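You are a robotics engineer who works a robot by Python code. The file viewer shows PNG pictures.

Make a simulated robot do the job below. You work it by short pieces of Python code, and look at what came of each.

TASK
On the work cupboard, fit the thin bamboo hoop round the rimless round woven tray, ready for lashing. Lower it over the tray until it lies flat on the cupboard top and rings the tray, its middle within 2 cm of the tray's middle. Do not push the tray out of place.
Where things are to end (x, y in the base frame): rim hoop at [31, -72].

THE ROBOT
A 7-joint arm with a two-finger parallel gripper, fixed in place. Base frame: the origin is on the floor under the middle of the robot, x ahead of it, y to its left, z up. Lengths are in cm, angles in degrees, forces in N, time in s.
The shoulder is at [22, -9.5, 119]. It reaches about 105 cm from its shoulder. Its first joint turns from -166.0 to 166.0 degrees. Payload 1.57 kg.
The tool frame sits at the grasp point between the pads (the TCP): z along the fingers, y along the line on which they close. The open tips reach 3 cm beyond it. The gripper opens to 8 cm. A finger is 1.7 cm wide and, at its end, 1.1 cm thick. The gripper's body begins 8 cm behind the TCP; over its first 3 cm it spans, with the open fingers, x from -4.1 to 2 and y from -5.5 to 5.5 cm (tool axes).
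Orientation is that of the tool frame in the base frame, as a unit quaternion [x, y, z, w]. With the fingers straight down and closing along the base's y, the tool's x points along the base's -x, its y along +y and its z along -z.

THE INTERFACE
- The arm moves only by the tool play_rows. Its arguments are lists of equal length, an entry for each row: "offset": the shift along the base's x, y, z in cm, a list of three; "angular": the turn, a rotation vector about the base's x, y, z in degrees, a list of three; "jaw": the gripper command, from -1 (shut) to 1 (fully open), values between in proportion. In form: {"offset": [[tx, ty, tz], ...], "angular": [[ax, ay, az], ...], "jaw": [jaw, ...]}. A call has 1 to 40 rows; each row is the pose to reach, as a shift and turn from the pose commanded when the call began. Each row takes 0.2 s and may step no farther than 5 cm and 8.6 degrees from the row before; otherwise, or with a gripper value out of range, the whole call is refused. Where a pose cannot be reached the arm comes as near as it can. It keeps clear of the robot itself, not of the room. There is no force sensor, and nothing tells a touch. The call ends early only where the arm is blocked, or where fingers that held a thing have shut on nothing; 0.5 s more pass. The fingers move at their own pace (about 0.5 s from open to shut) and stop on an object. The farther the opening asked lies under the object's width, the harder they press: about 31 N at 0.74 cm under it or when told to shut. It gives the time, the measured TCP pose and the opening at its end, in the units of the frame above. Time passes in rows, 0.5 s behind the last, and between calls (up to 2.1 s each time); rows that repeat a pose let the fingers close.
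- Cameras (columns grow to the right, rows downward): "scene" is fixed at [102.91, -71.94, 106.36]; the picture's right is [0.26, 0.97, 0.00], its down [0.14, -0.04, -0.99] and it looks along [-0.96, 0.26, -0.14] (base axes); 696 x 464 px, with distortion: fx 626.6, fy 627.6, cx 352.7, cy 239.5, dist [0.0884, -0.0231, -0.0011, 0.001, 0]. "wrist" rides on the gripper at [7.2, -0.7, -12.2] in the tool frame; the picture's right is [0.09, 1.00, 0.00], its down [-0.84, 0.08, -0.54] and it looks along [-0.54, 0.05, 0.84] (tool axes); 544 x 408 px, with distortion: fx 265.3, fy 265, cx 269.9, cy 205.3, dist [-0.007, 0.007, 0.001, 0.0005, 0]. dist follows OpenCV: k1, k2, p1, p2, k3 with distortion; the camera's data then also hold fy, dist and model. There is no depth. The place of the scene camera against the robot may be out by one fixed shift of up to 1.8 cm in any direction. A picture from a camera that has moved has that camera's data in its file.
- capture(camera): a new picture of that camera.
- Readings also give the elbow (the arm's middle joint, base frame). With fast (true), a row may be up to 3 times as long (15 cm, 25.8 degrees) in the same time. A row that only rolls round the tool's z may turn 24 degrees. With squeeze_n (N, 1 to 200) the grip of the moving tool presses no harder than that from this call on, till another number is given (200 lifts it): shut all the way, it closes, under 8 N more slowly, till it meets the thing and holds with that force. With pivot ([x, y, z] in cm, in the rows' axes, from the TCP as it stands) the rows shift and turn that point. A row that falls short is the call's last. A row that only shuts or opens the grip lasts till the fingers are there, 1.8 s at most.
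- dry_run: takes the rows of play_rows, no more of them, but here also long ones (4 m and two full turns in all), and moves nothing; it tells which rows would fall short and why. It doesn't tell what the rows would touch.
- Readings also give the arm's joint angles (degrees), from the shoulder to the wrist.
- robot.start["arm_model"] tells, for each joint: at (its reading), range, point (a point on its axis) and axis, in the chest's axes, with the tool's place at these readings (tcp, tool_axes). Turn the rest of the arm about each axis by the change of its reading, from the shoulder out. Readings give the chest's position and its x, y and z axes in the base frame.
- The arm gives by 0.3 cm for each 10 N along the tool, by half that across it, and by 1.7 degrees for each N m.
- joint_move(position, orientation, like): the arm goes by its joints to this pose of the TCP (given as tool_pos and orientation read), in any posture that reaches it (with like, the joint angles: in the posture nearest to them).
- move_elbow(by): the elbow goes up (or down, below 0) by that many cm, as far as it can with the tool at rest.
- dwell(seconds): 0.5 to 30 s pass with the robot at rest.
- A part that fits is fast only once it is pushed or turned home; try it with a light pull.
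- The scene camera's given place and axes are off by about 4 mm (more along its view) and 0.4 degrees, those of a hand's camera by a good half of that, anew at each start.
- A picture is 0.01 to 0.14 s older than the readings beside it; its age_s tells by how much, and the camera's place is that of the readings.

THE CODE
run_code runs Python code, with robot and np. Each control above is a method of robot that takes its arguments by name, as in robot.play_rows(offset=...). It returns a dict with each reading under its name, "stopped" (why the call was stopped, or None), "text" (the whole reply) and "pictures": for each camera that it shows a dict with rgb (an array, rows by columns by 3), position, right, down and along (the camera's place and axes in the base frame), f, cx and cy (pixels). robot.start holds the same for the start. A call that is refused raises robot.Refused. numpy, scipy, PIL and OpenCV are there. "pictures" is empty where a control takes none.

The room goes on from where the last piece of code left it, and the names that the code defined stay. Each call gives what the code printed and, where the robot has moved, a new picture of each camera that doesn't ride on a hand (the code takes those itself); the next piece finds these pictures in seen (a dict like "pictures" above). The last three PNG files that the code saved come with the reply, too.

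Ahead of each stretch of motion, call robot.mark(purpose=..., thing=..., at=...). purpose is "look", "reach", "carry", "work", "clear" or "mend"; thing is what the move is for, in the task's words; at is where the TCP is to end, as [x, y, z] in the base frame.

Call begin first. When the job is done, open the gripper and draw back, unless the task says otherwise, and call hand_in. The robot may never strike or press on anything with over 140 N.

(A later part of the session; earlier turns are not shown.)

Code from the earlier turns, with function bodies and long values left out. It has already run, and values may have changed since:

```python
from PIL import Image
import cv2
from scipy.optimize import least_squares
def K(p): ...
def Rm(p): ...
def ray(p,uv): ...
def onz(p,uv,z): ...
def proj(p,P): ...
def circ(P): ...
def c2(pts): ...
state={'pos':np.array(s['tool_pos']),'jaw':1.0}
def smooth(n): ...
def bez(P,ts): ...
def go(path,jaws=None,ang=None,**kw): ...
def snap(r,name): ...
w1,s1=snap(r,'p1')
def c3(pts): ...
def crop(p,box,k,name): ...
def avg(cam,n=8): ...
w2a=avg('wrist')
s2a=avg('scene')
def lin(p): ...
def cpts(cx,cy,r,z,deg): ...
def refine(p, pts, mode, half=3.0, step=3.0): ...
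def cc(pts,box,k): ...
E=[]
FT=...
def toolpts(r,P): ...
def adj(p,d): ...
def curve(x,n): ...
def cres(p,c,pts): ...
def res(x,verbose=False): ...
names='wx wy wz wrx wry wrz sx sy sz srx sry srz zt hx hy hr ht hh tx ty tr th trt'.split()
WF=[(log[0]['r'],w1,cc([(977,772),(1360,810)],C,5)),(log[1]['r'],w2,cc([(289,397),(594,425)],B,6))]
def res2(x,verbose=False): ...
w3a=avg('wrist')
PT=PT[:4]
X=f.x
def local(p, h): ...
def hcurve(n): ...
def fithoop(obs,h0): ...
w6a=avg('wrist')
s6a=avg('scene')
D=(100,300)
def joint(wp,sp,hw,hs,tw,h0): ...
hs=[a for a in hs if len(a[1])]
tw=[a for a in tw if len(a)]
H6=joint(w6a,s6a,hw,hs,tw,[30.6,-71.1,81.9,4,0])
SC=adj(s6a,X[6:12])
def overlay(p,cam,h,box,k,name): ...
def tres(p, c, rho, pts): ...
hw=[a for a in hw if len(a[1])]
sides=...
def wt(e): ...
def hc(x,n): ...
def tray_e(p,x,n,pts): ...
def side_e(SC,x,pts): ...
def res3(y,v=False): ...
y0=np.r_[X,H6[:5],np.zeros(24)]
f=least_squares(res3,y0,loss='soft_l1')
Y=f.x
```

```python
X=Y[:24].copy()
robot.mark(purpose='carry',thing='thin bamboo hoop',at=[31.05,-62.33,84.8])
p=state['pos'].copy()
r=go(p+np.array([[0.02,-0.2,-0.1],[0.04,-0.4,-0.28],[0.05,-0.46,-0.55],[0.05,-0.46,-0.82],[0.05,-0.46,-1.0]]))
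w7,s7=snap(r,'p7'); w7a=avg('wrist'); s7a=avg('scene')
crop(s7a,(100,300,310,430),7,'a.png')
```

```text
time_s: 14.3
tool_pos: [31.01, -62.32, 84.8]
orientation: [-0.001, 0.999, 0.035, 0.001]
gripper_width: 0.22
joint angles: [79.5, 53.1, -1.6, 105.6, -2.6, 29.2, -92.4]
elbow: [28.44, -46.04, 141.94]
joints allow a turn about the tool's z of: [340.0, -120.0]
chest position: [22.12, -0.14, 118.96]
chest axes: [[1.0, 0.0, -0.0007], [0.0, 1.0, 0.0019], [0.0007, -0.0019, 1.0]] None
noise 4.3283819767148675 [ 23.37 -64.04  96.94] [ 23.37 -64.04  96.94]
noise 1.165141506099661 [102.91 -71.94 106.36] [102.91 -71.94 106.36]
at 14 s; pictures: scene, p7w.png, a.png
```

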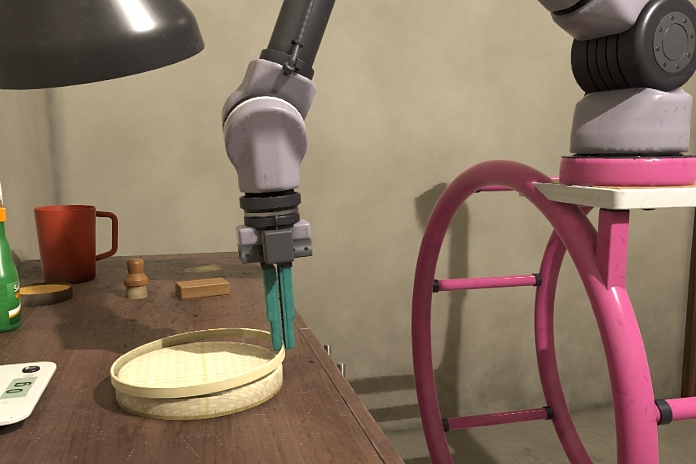

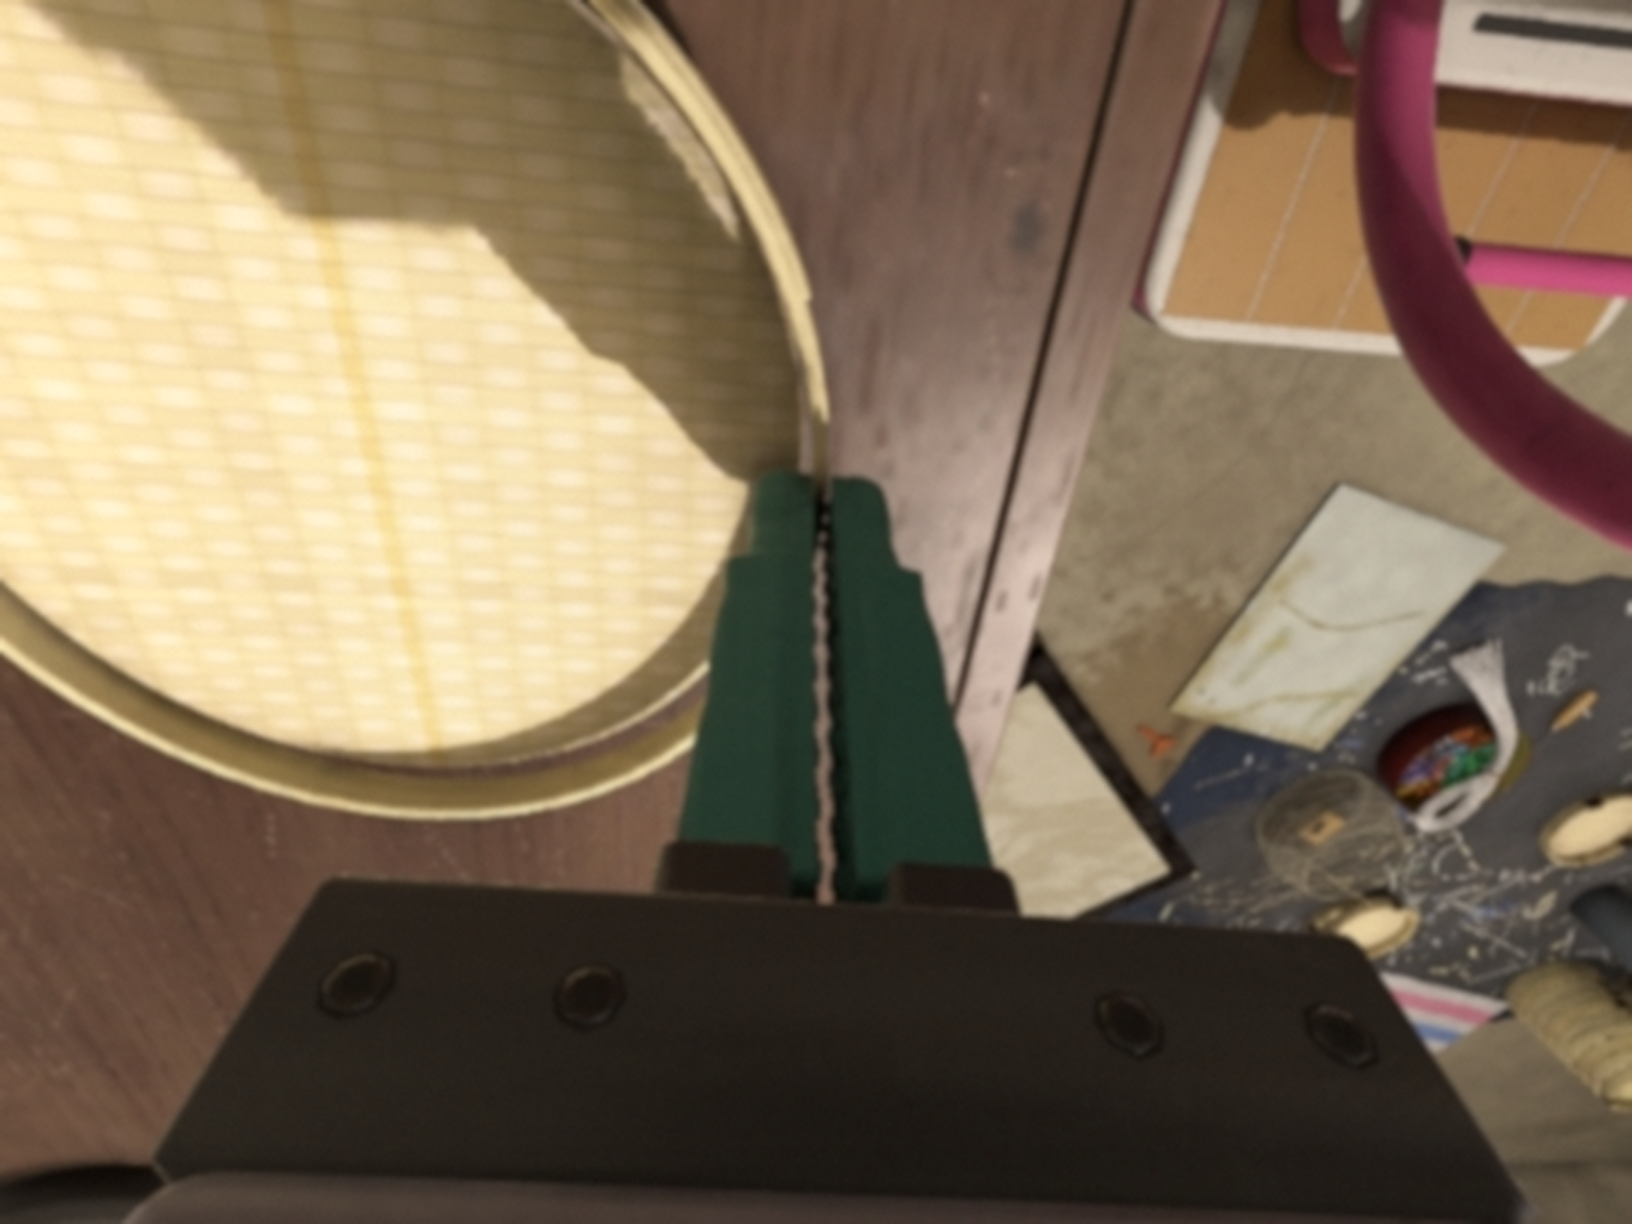

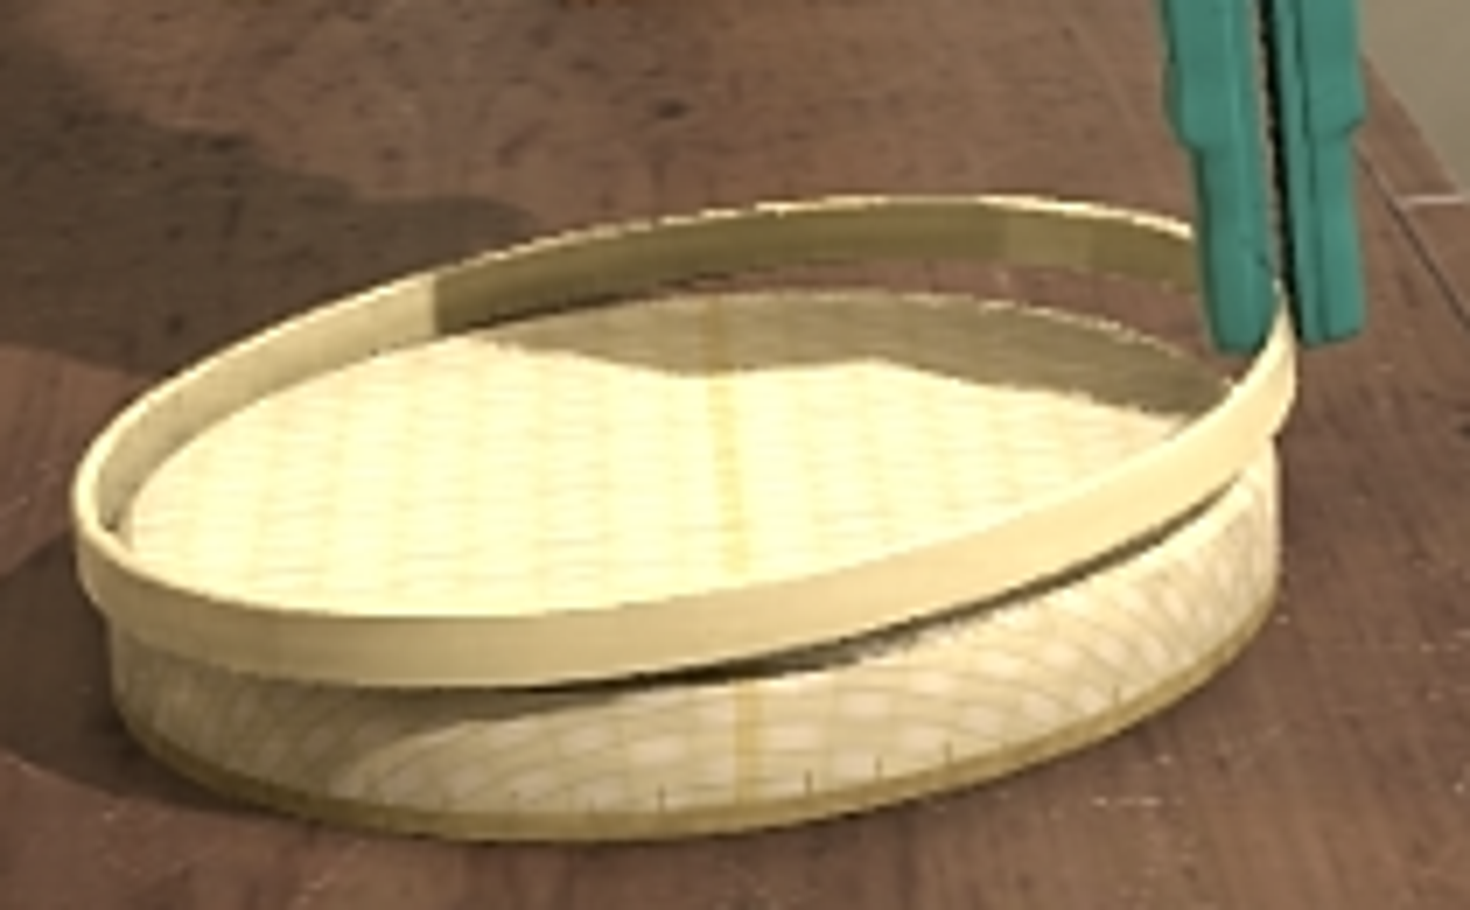

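```python
def joint(wp,sp,hw,hs,tw,h0,extra=None):
    def rs(y,v=False):
        h=y[:5]; W=adj(adj(wp,X[:6]),y[5:11]); SC=adj(sp,X[6:12])
        o=[y[5:8]/0.1,y[8:11]/0.2]
        for p,lst in((W,hw),(SC,hs)):
            for n,pts in lst:
                if not len(pts): continue
                e=cres(local(p,h),hc(X,n),pts); o.append(wt(e))
                if v: print(n,len(e),e.mean().round(2),e.std().round(2))
        for pts in tw:
            if not len(pts): continue
            e=tray_e(W,X,'tt',pts); o.append(wt(e))
            if v: print('tray',len(e),e.mean().round(2),e.std().round(2))
        if extra is not None:
            o.append((proj(W,extra[0])-extra[1]).ravel()/0.3*np.sqrt(min(1,8/len(extra[0]))))
        return np.concatenate(o)
    f=least_squares(rs,np.r_[h0,np.zeros(6)],loss='soft_l1'); rs(f.x,True)
    print('fit',f.x.round(2))
    print('hoop - tray top',(f.x[:3]-[X[18],X[19],X[12]+X[21]]).round(2)); return f.x
# track table marks from the last wrist picture
W6=adj(adj(w6a,X[:6]),Y[-6:])
def track(wp,guess):
    pts=c3([(953,96),(997,220),(979,580),(1011,572),(980,170),(270,812),(60,970),(860,330),(885,540),(975,678)])
    P=onz(W6,pts,X[12]); g=proj(guess,P)
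    def gr(p):
        a=p['flt'].mean(2); b=a/cv2.GaussianBlur(a,(0,0),4); return np.clip(128+(b-1)*500,0,255).astype(np.uint8)
    q,st,er=cv2.calcOpticalFlowPyrLK(gr(w6a),gr(wp),pts.astype(np.float32),g.astype(np.float32).copy(),winSize=(11,11),maxLevel=0,flags=cv2.OPTFLOW_USE_INITIAL_FLOW)
    print((q-g).round(1).tolist()); ok=(st.ravel()>0)&(np.linalg.norm(q-g,axis=1)<3)
    return P[ok],q[ok]
gs=dict(W6); gs['position']=W6['position']+[0.05,-0.46,-1.0]
ex=track(w7a,gs)
hw7=[(n,refine(w7a,p[np.linspace(0,len(p)-1,5).astype(int)],'edge',1.5)) for n,p in [hw[0],hw[3]]]
tw7=[refine(w7a,c3([(580,745),(620,726),(660,700),(700,668)]),'edge',1.0)]
hs7=[('ho',refine(s7a,cc([(73,500),(88,457),(150,402),(260,340),(420,278)],D,7),'edge',1.5)),
('hm',refine(s7a,cc([(860,203),(980,198),(1080,207),(1175,227)],D,7),'ridge',1.5)),
('hob',refine(s7a,cc([(560,686),(700,669),(850,636),(1000,588),(1150,525)],D,7),'edge',1.2)),
('hob',refine(s7a,cc([(1283,420),(1290,406),(1294,395),(1296,385)],D,7),'edge',1.5)),
('hi',refine(s7a,cc([(1200,409),(1220,394),(1240,376),(1256,356)],D,7),'edge',1.5))]
H7=joint(w7a,s7a,hw7,hs7,tw7,Y[24:29]+[0.05,-.46,-1,0,0],ex)
```

```text
[[-1.1, 1.2], [-0.8, 1.0], [-0.8, 0.7], [-0.8, 0.8], [-1.0, 0.9], [-0.6, -7.6], [0.2, 0.1], [-0.7, 0.6], [-7.5, -5.1], [-0.3, -0.8]]
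ho 78 -0.0 0.17
ho 9 0.01 0.09
ho 20 0.12 0.14
hm 15 -0.09 0.11
hob 29 0.03 0.12
hob 4 0.03 0.13
hi 4 -0.14 0.16
tray 12 -1.08 1.26
fit [ 30.57 -71.58  80.78   3.92  -0.16  -0.04   0.17   0.11   0.01   0.14
  -0.12]
hoop - tray top [-0.06 -0.01  0.29]
at 14 s; pictures: none, as the robot has not moved
```

```python
robot.mark(purpose='carry',thing='thin bamboo hoop',at=[31.07,-62.31,83.62])
p=state['pos'].copy()
r=go(p+np.array([[0.04,0,-0.15],[0.06,0,-0.42],[0.06,0.01,-0.72],[0.06,0.01,-1.0],[0.06,0.01,-1.18]]))
w8,s8=snap(r,'p8'); w8a=avg('wrist'); s8a=avg('scene')
crop(s8a,(100,300,310,430),7,'a.png')
```

```text
time_s: 15.6
tool_pos: [30.95, -62.34, 83.77]
orientation: [-0.001, 0.999, 0.035, 0.001]
gripper_width: 0.23
joint angles: [79.5, 54.4, -1.5, 105.1, -2.4, 28.3, -92.1]
elbow: [28.74, -46.51, 141.02]
joints allow a turn about the tool's z of: [340.0, -120.0]
chest position: [22.12, -0.14, 118.96]
chest axes: [[1.0, 0.0, -0.0007], [0.0, 1.0, 0.002], [0.0007, -0.002, 1.0]] None
noise 5.490682294197494 [ 23.6  -64.08  95.82] [ 23.6  -64.08  95.82]
noise 1.1618115216763942 [102.91 -71.94 106.36] [102.91 -71.94 106.36]
at 16 s; pictures: scene, p8w.png, a.png
```

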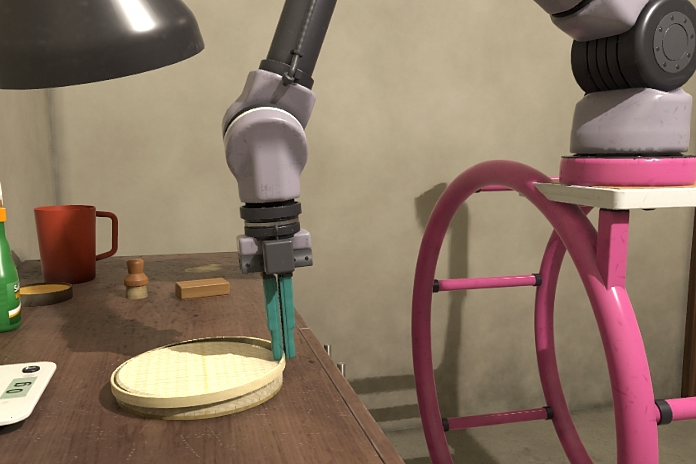

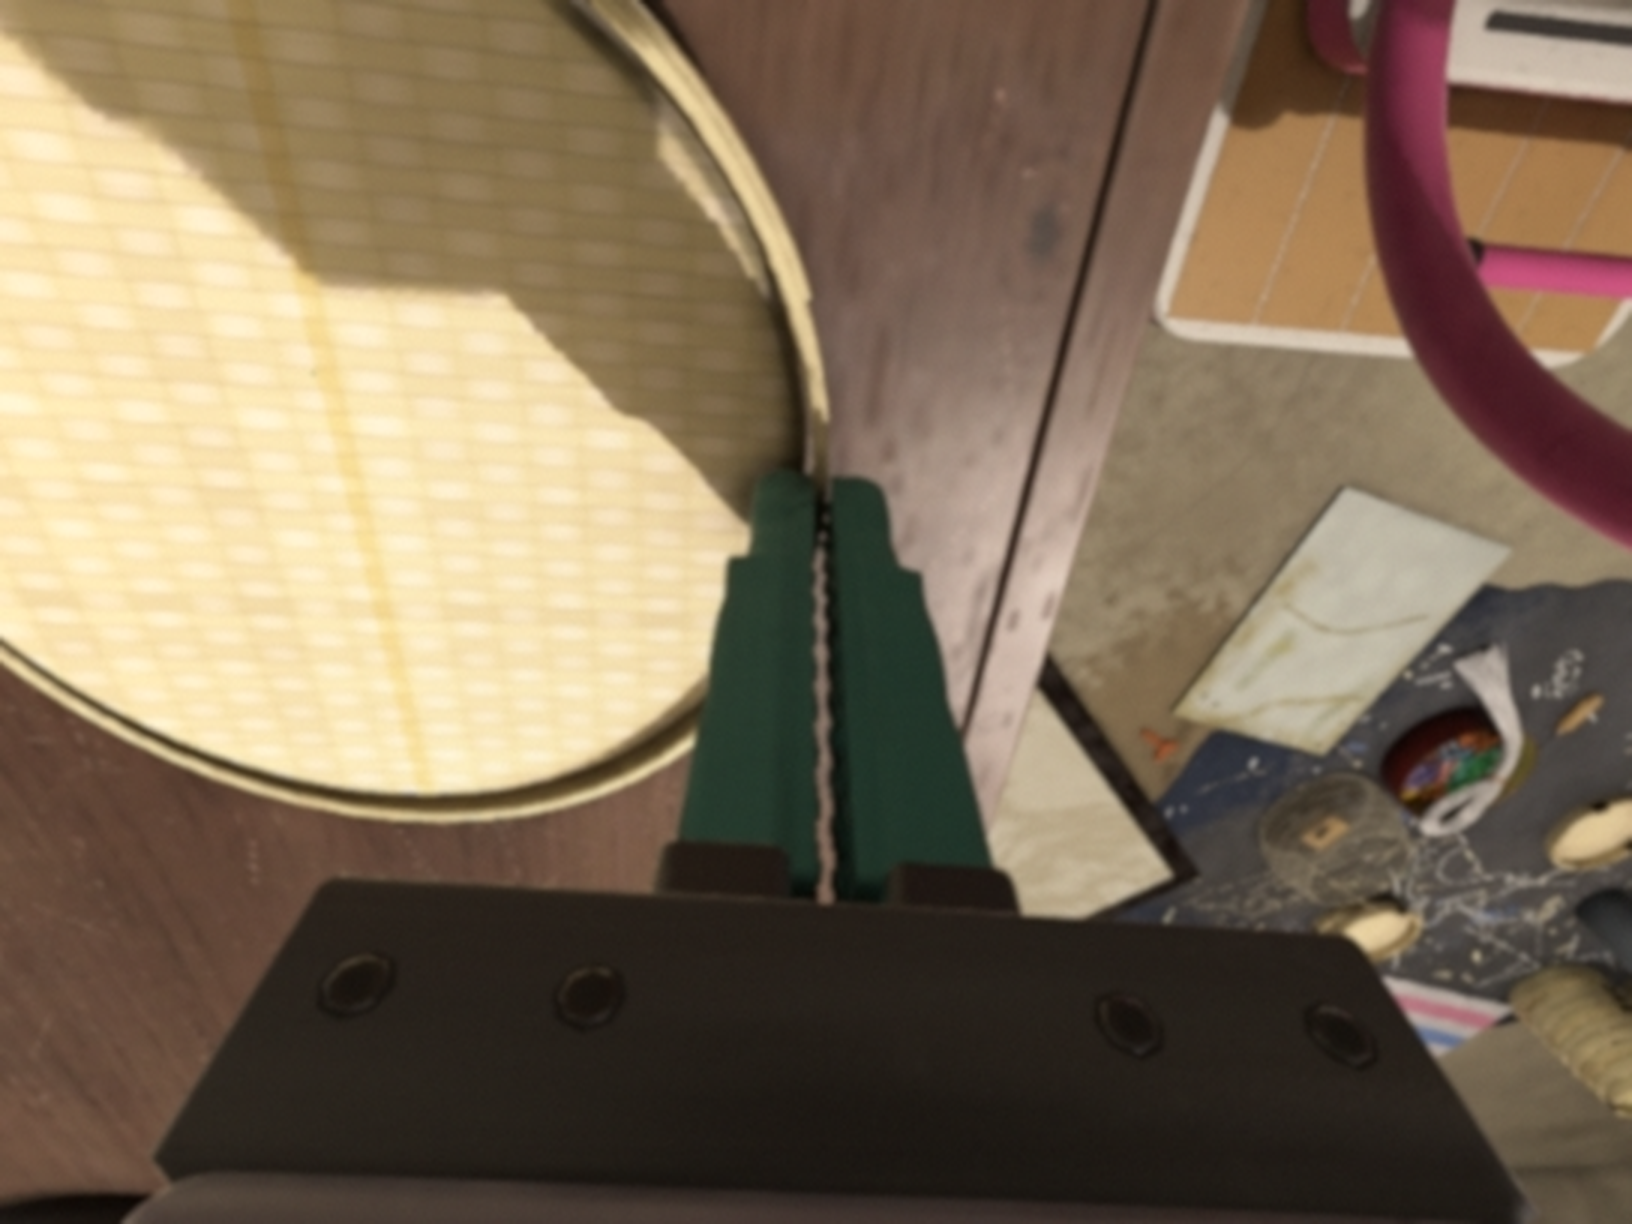

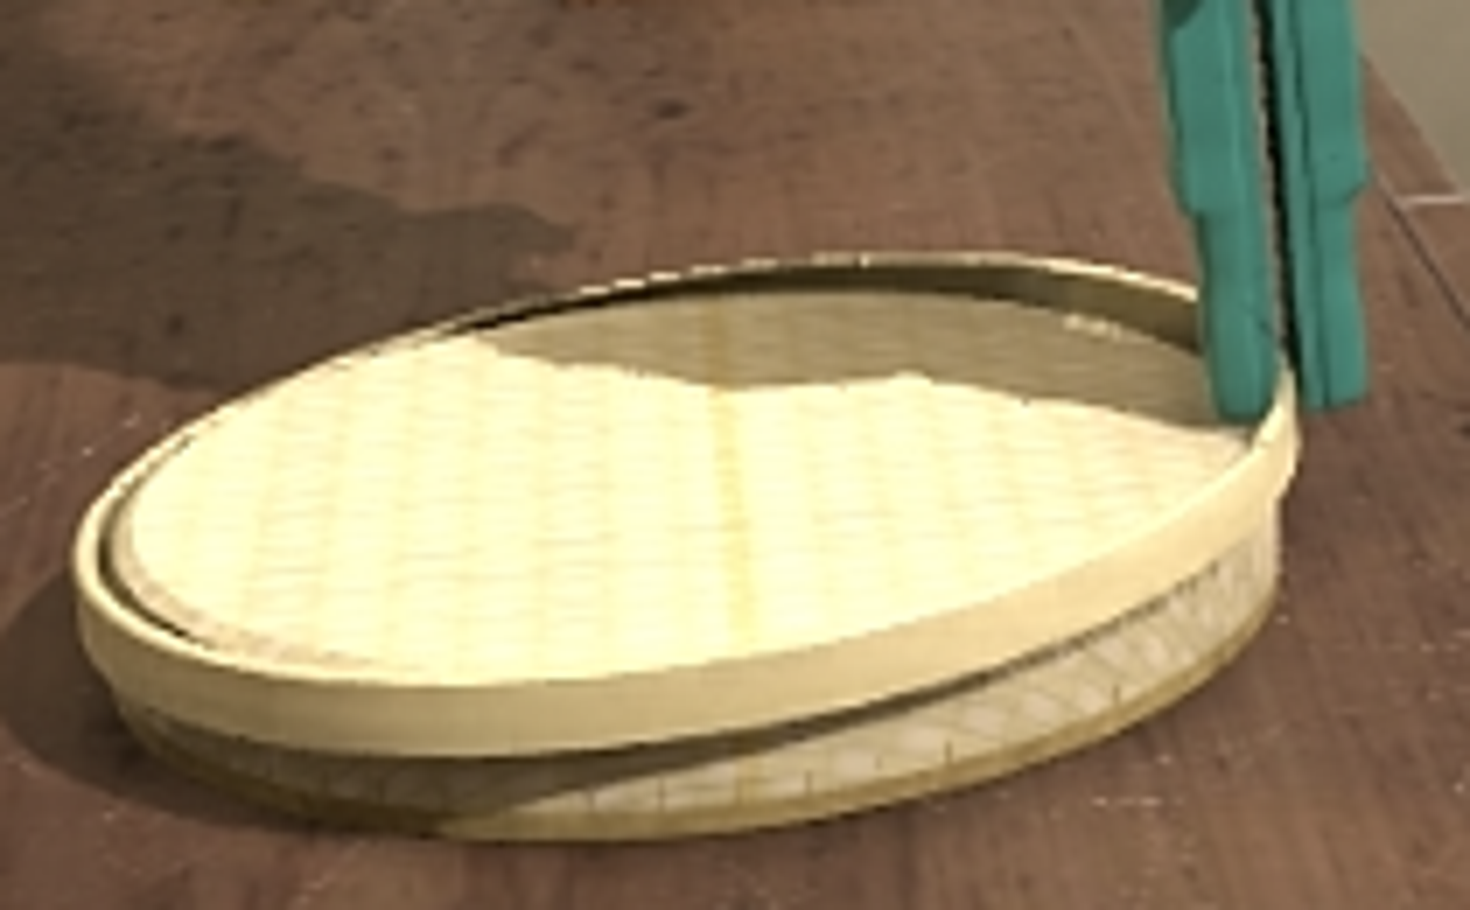

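```python
robot.mark(purpose='clear',thing='thin bamboo hoop',at=[31.0,-62.3,83.7])
p=state['pos'].copy()
r=go([p],[-0.6])
w9,s9=snap(r,'p9'); s9a=avg('scene')
crop(s9a,(100,300,310,430),7,'a.png')
```

```text
time_s: 16.4
tool_pos: [30.99, -62.36, 83.69]
orientation: [-0.001, 0.999, 0.036, 0.0]
gripper_width: 1.62
joint angles: [79.4, 54.4, -1.5, 105.0, -2.5, 28.4, -92.0]
elbow: [29.21, -46.47, 140.94]
joints allow a turn about the tool's z of: [340.0, -120.0]
chest position: [22.12, -0.14, 118.96]
chest axes: [[1.0, 0.0, -0.0007], [0.0, 1.0, 0.0019], [0.0007, -0.0019, 1.0]] None
noise 1.1637645746734608 [102.91 -71.94 106.36] [102.91 -71.94 106.36]
at 16 s; pictures: scene, p9w.png, a.png
```

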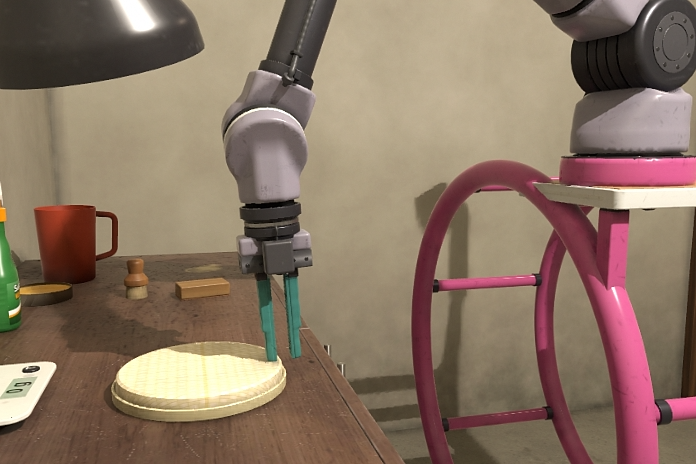

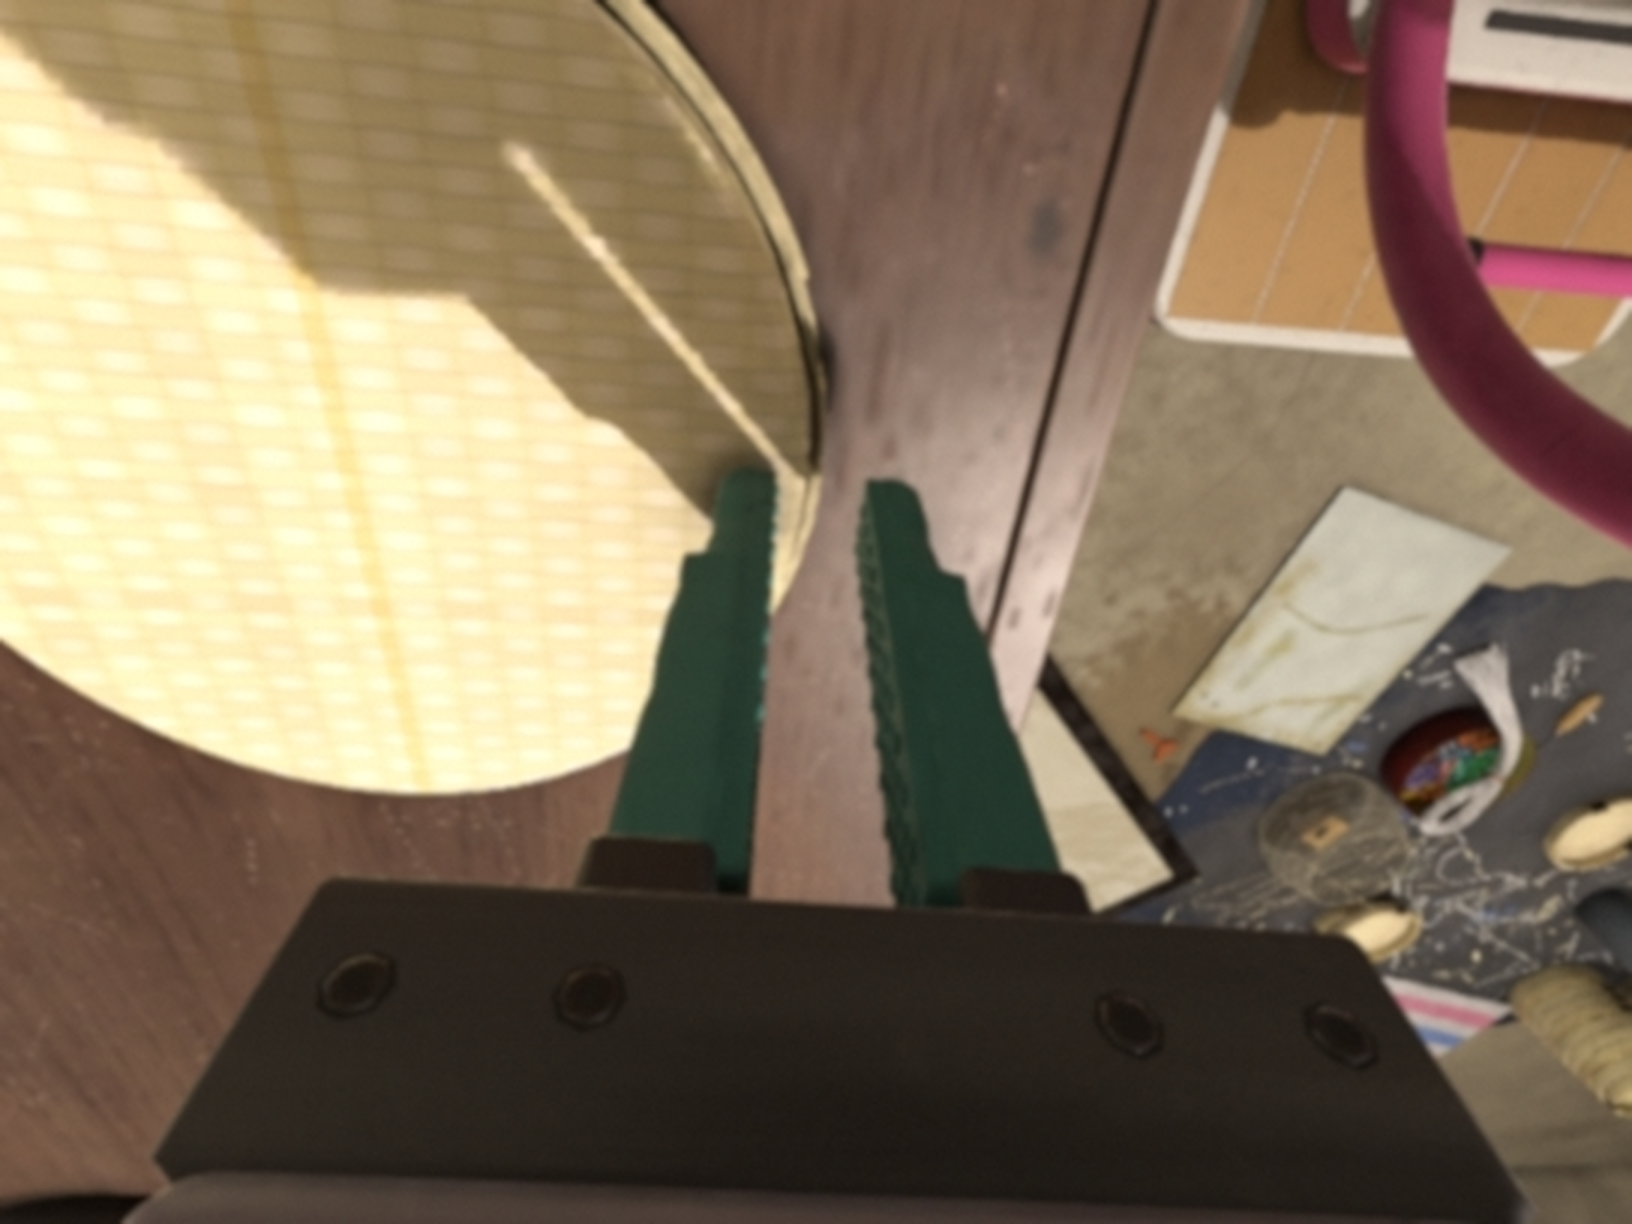

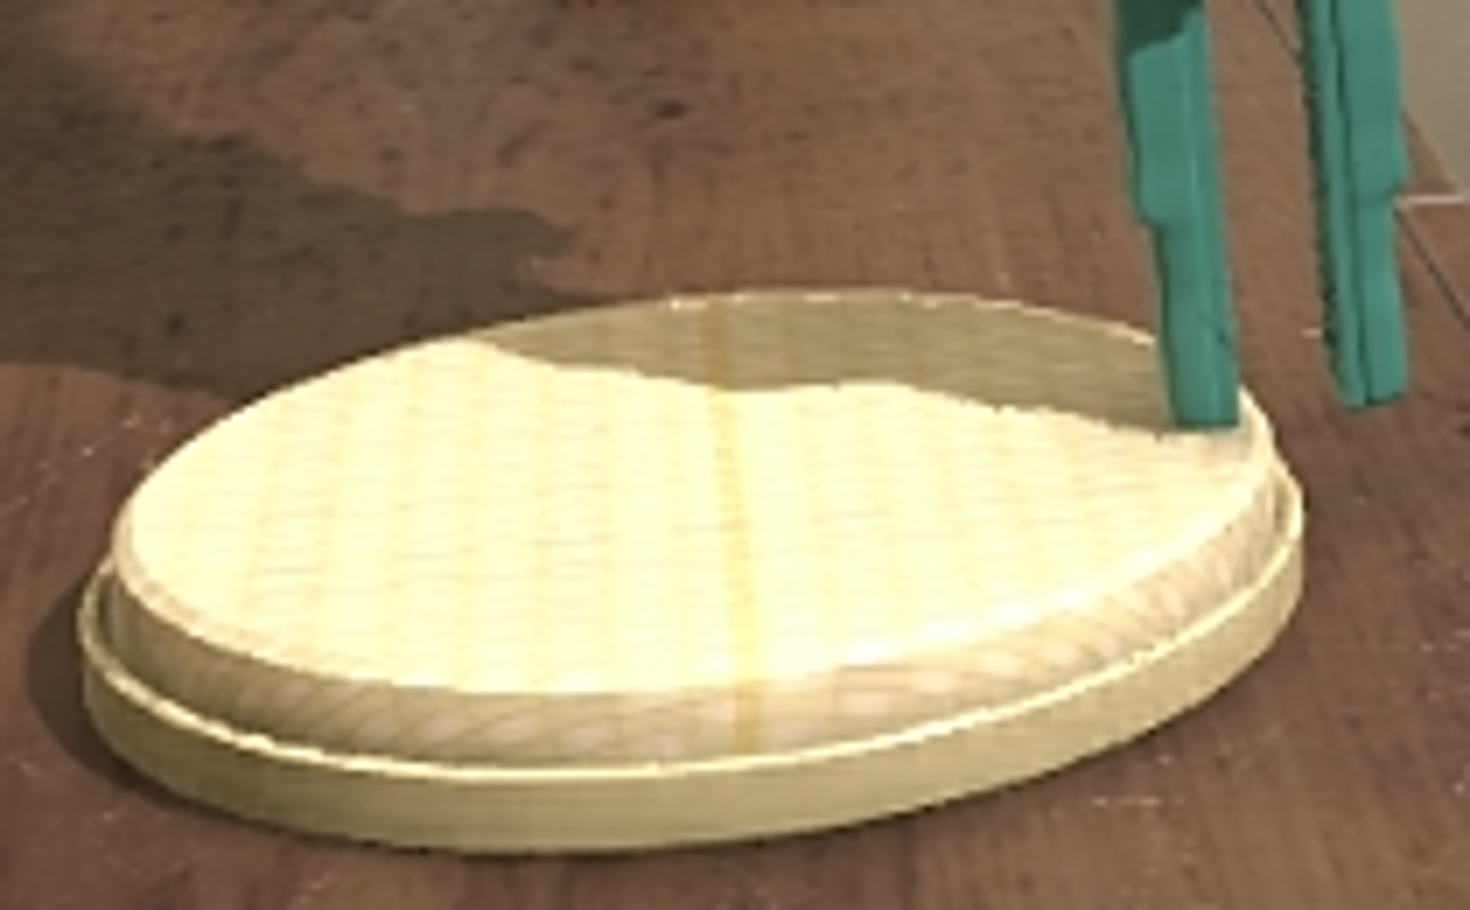

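```python
robot.mark(purpose='clear',thing='thin bamboo hoop',at=[27,-55,98])
p=state['pos'].copy(); ts=smooth(9)
r=go(bez([p,p+[0,0,7],[27,-55,98]],ts),jaws=[-0.6,-0.6,-0.5,-0.2,0.2,0.6,1,1,1],ang=np.outer(ts,[-4,0,0]))
w10,s10=snap(r,'p10'); w10a=avg('wrist'); s10a=avg('scene')
crop(s10a,(100,300,310,430),7,'a.png')
SC=adj(s10a,X[6:12])
q=refine(s10a,cc([(90,650),(160,712),(300,757),(500,777),(750,762),(1000,703),(1180,630),(1280,556)],D,7),'ridge',1.2)
print('hoop top',circ(onz(SC,q,X[12]+X[17])),'tray',X[18:20].round(2),'hoop r',X[15].round(2))
for v,n,pts in E:
    if v=='s' and n=='tt':
        q=refine(s10a,pts[np.linspace(0,len(pts)-1,5).astype(int)],'edge',2)
        print('tray edge px, before/after',tray_e(SC,X,'tt',pts).mean().round(2),tray_e(SC,X,'tt',q).mean().round(2))
```

```text
time_s: 18.6
tool_pos: [26.82, -54.96, 98.09]
orientation: [-0.001, 1.0, 0.001, 0.0]
gripper_width: 7.99
joint angles: [80.9, 30.9, -3.5, 124.6, -2.8, 28.4, -95.3]
elbow: [25.74, -35.01, 154.37]
joints allow a turn about the tool's z of: [360.0, -130.0]
chest position: [22.12, -0.1, 118.96]
chest axes: [[1.0, 0.0, -0.0006], [0.0, 1.0, 0.0016], [0.0006, -0.0016, 1.0]] None
noise 3.5291399666691627 [ 19.46 -55.68 110.28] [ 19.46 -55.68 110.28]
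noise 1.1636749364296255 [102.91 -71.94 106.36] [102.91 -71.94 106.36]
hoop top (array([ 30.21, -71.55]), np.float64(9.55), np.float64(0.038)) tray [ 30.63 -71.57] hoop r 9.43
tray edge px, before/after -0.04 0.01
tray edge px, before/after -0.09 -0.01
at 19 s; pictures: scene, p10w.png, a.png
```

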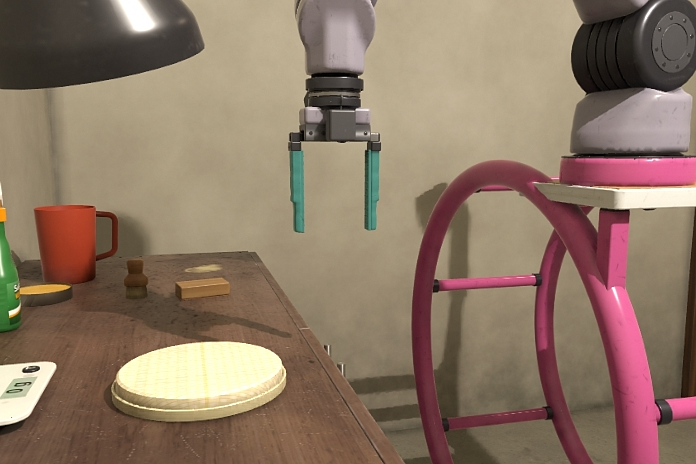

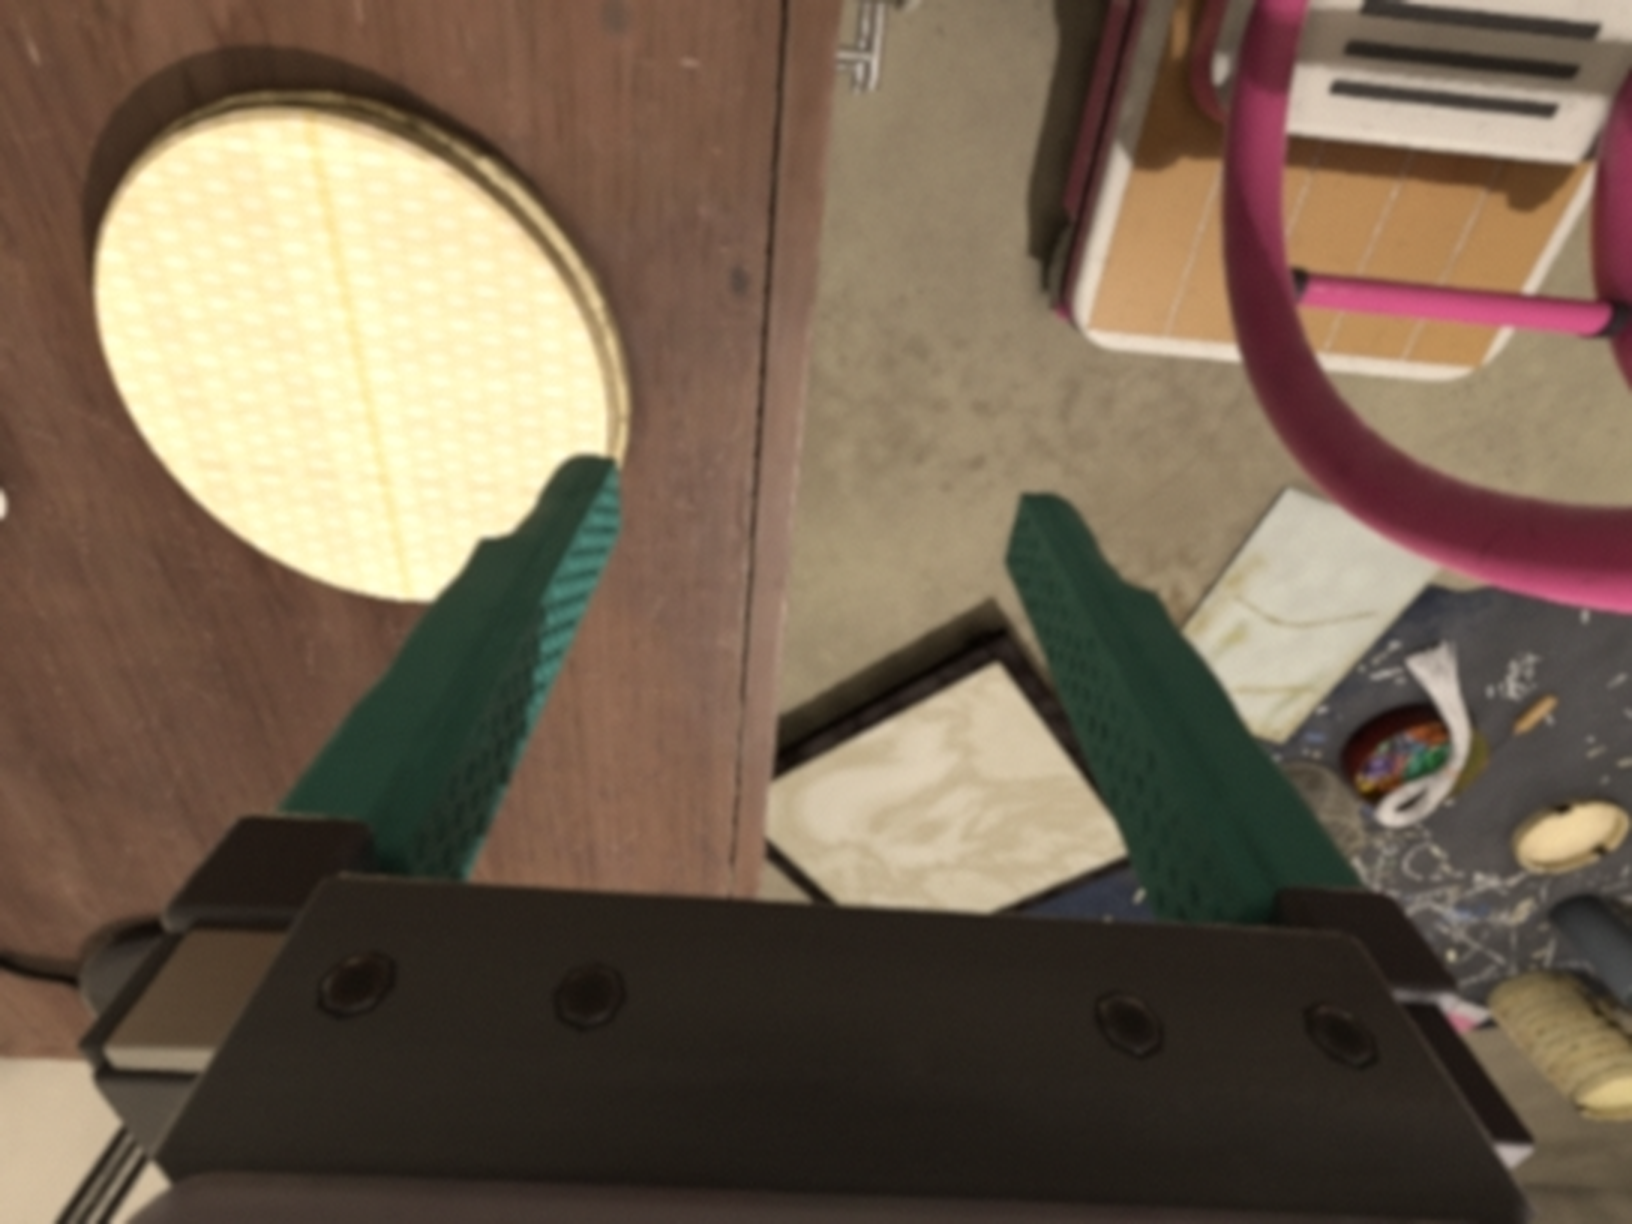

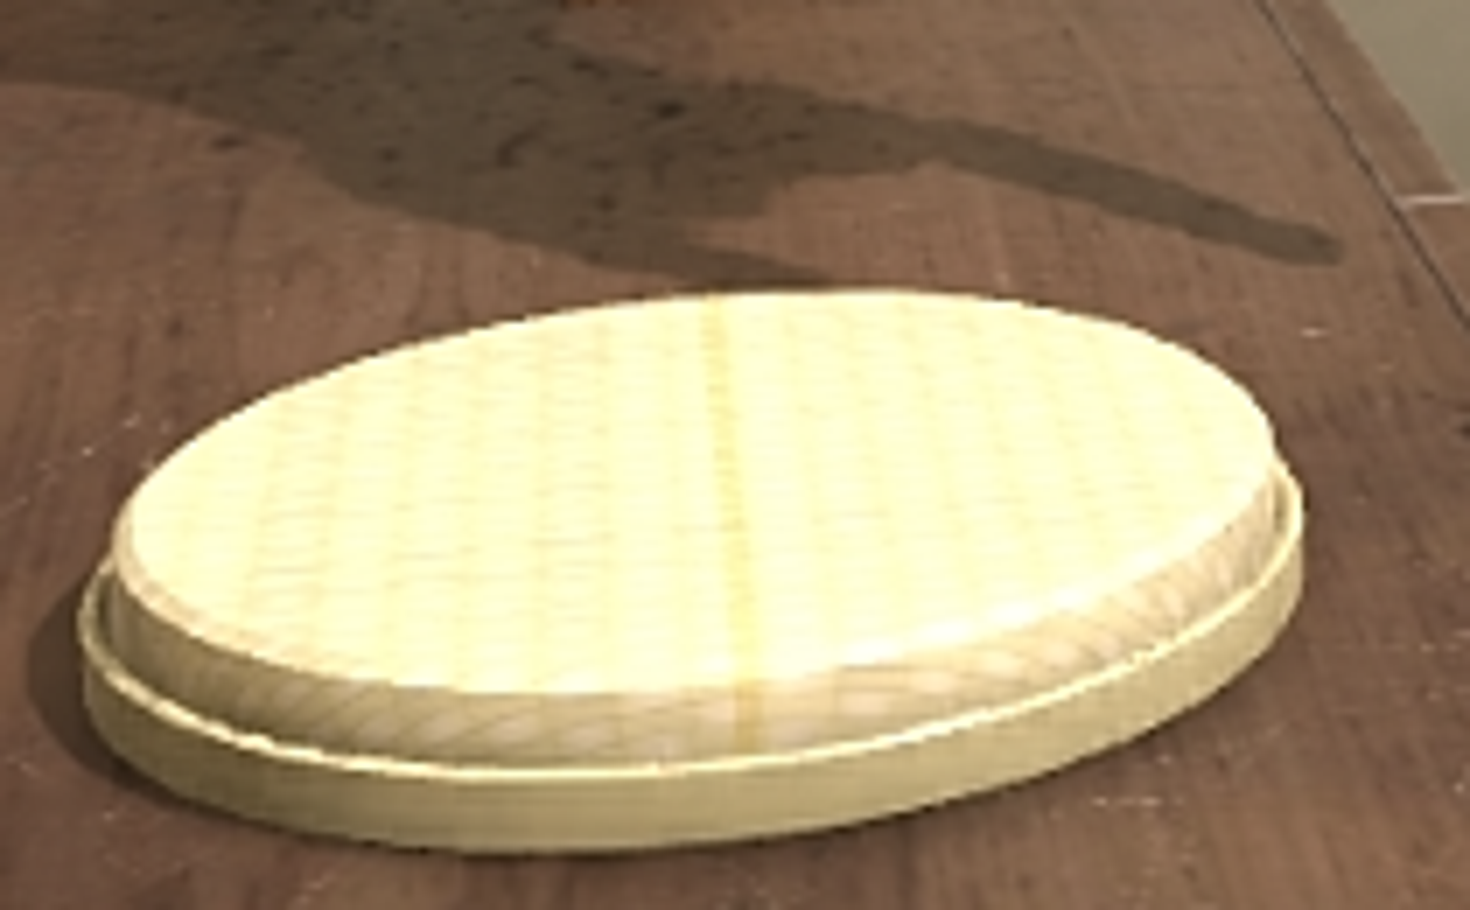

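```python
hsF=[('hm',refine(s10a,cc([(90,650),(160,712),(300,757),(500,777),(750,762),(1000,703),(1180,630),(1280,556)],D,7),'ridge',1.2)),
('hob',refine(s10a,cc([(150,778),(280,827),(500,852),(750,838),(1000,783),(1180,705),(1280,622)],D,7),'edge',1.5)),
('ho',refine(s10a,cc([(100,572),(86,590),(79,608),(77,625)],D,7),'edge',1.3)),
('ho',refine(s10a,cc([(1286,468),(1297,485),(1303,502),(1304,518)],D,7),'edge',1.3))]
hwF=[('hm',refine(w10a,c3([(220,101),(290,96),(360,108),(430,138),(490,182),(550,250),(600,325),(622,400)]),'ridge',1.3))]
twF=[refine(w10a,c3([(100,230),(95,300),(120,390),(180,488),(260,555),(340,592),(410,602)]),'edge',2)]
HF=joint(w10a,s10a,hwF,hsF,twF,[30.6,-71.57,78,0,0]); print('cupboard top',X[12].round(2))
```

```text
hm 20 -0.05 0.29
hm 48 -0.17 0.26
hob 56 0.08 0.22
ho 4 -0.25 0.29
ho 4 -0.44 0.31
tray 42 -0.04 0.19
fit [ 30.6  -71.59  78.18  -0.02   0.36   0.     0.05   0.05  -0.09   0.03
  -0.07]
hoop - tray top [-0.03 -0.02 -2.31]
cupboard top 77.99
at 19 s; pictures: none, as the robot has not moved
```

Request:
hand_in()

```text
Handed in.
```

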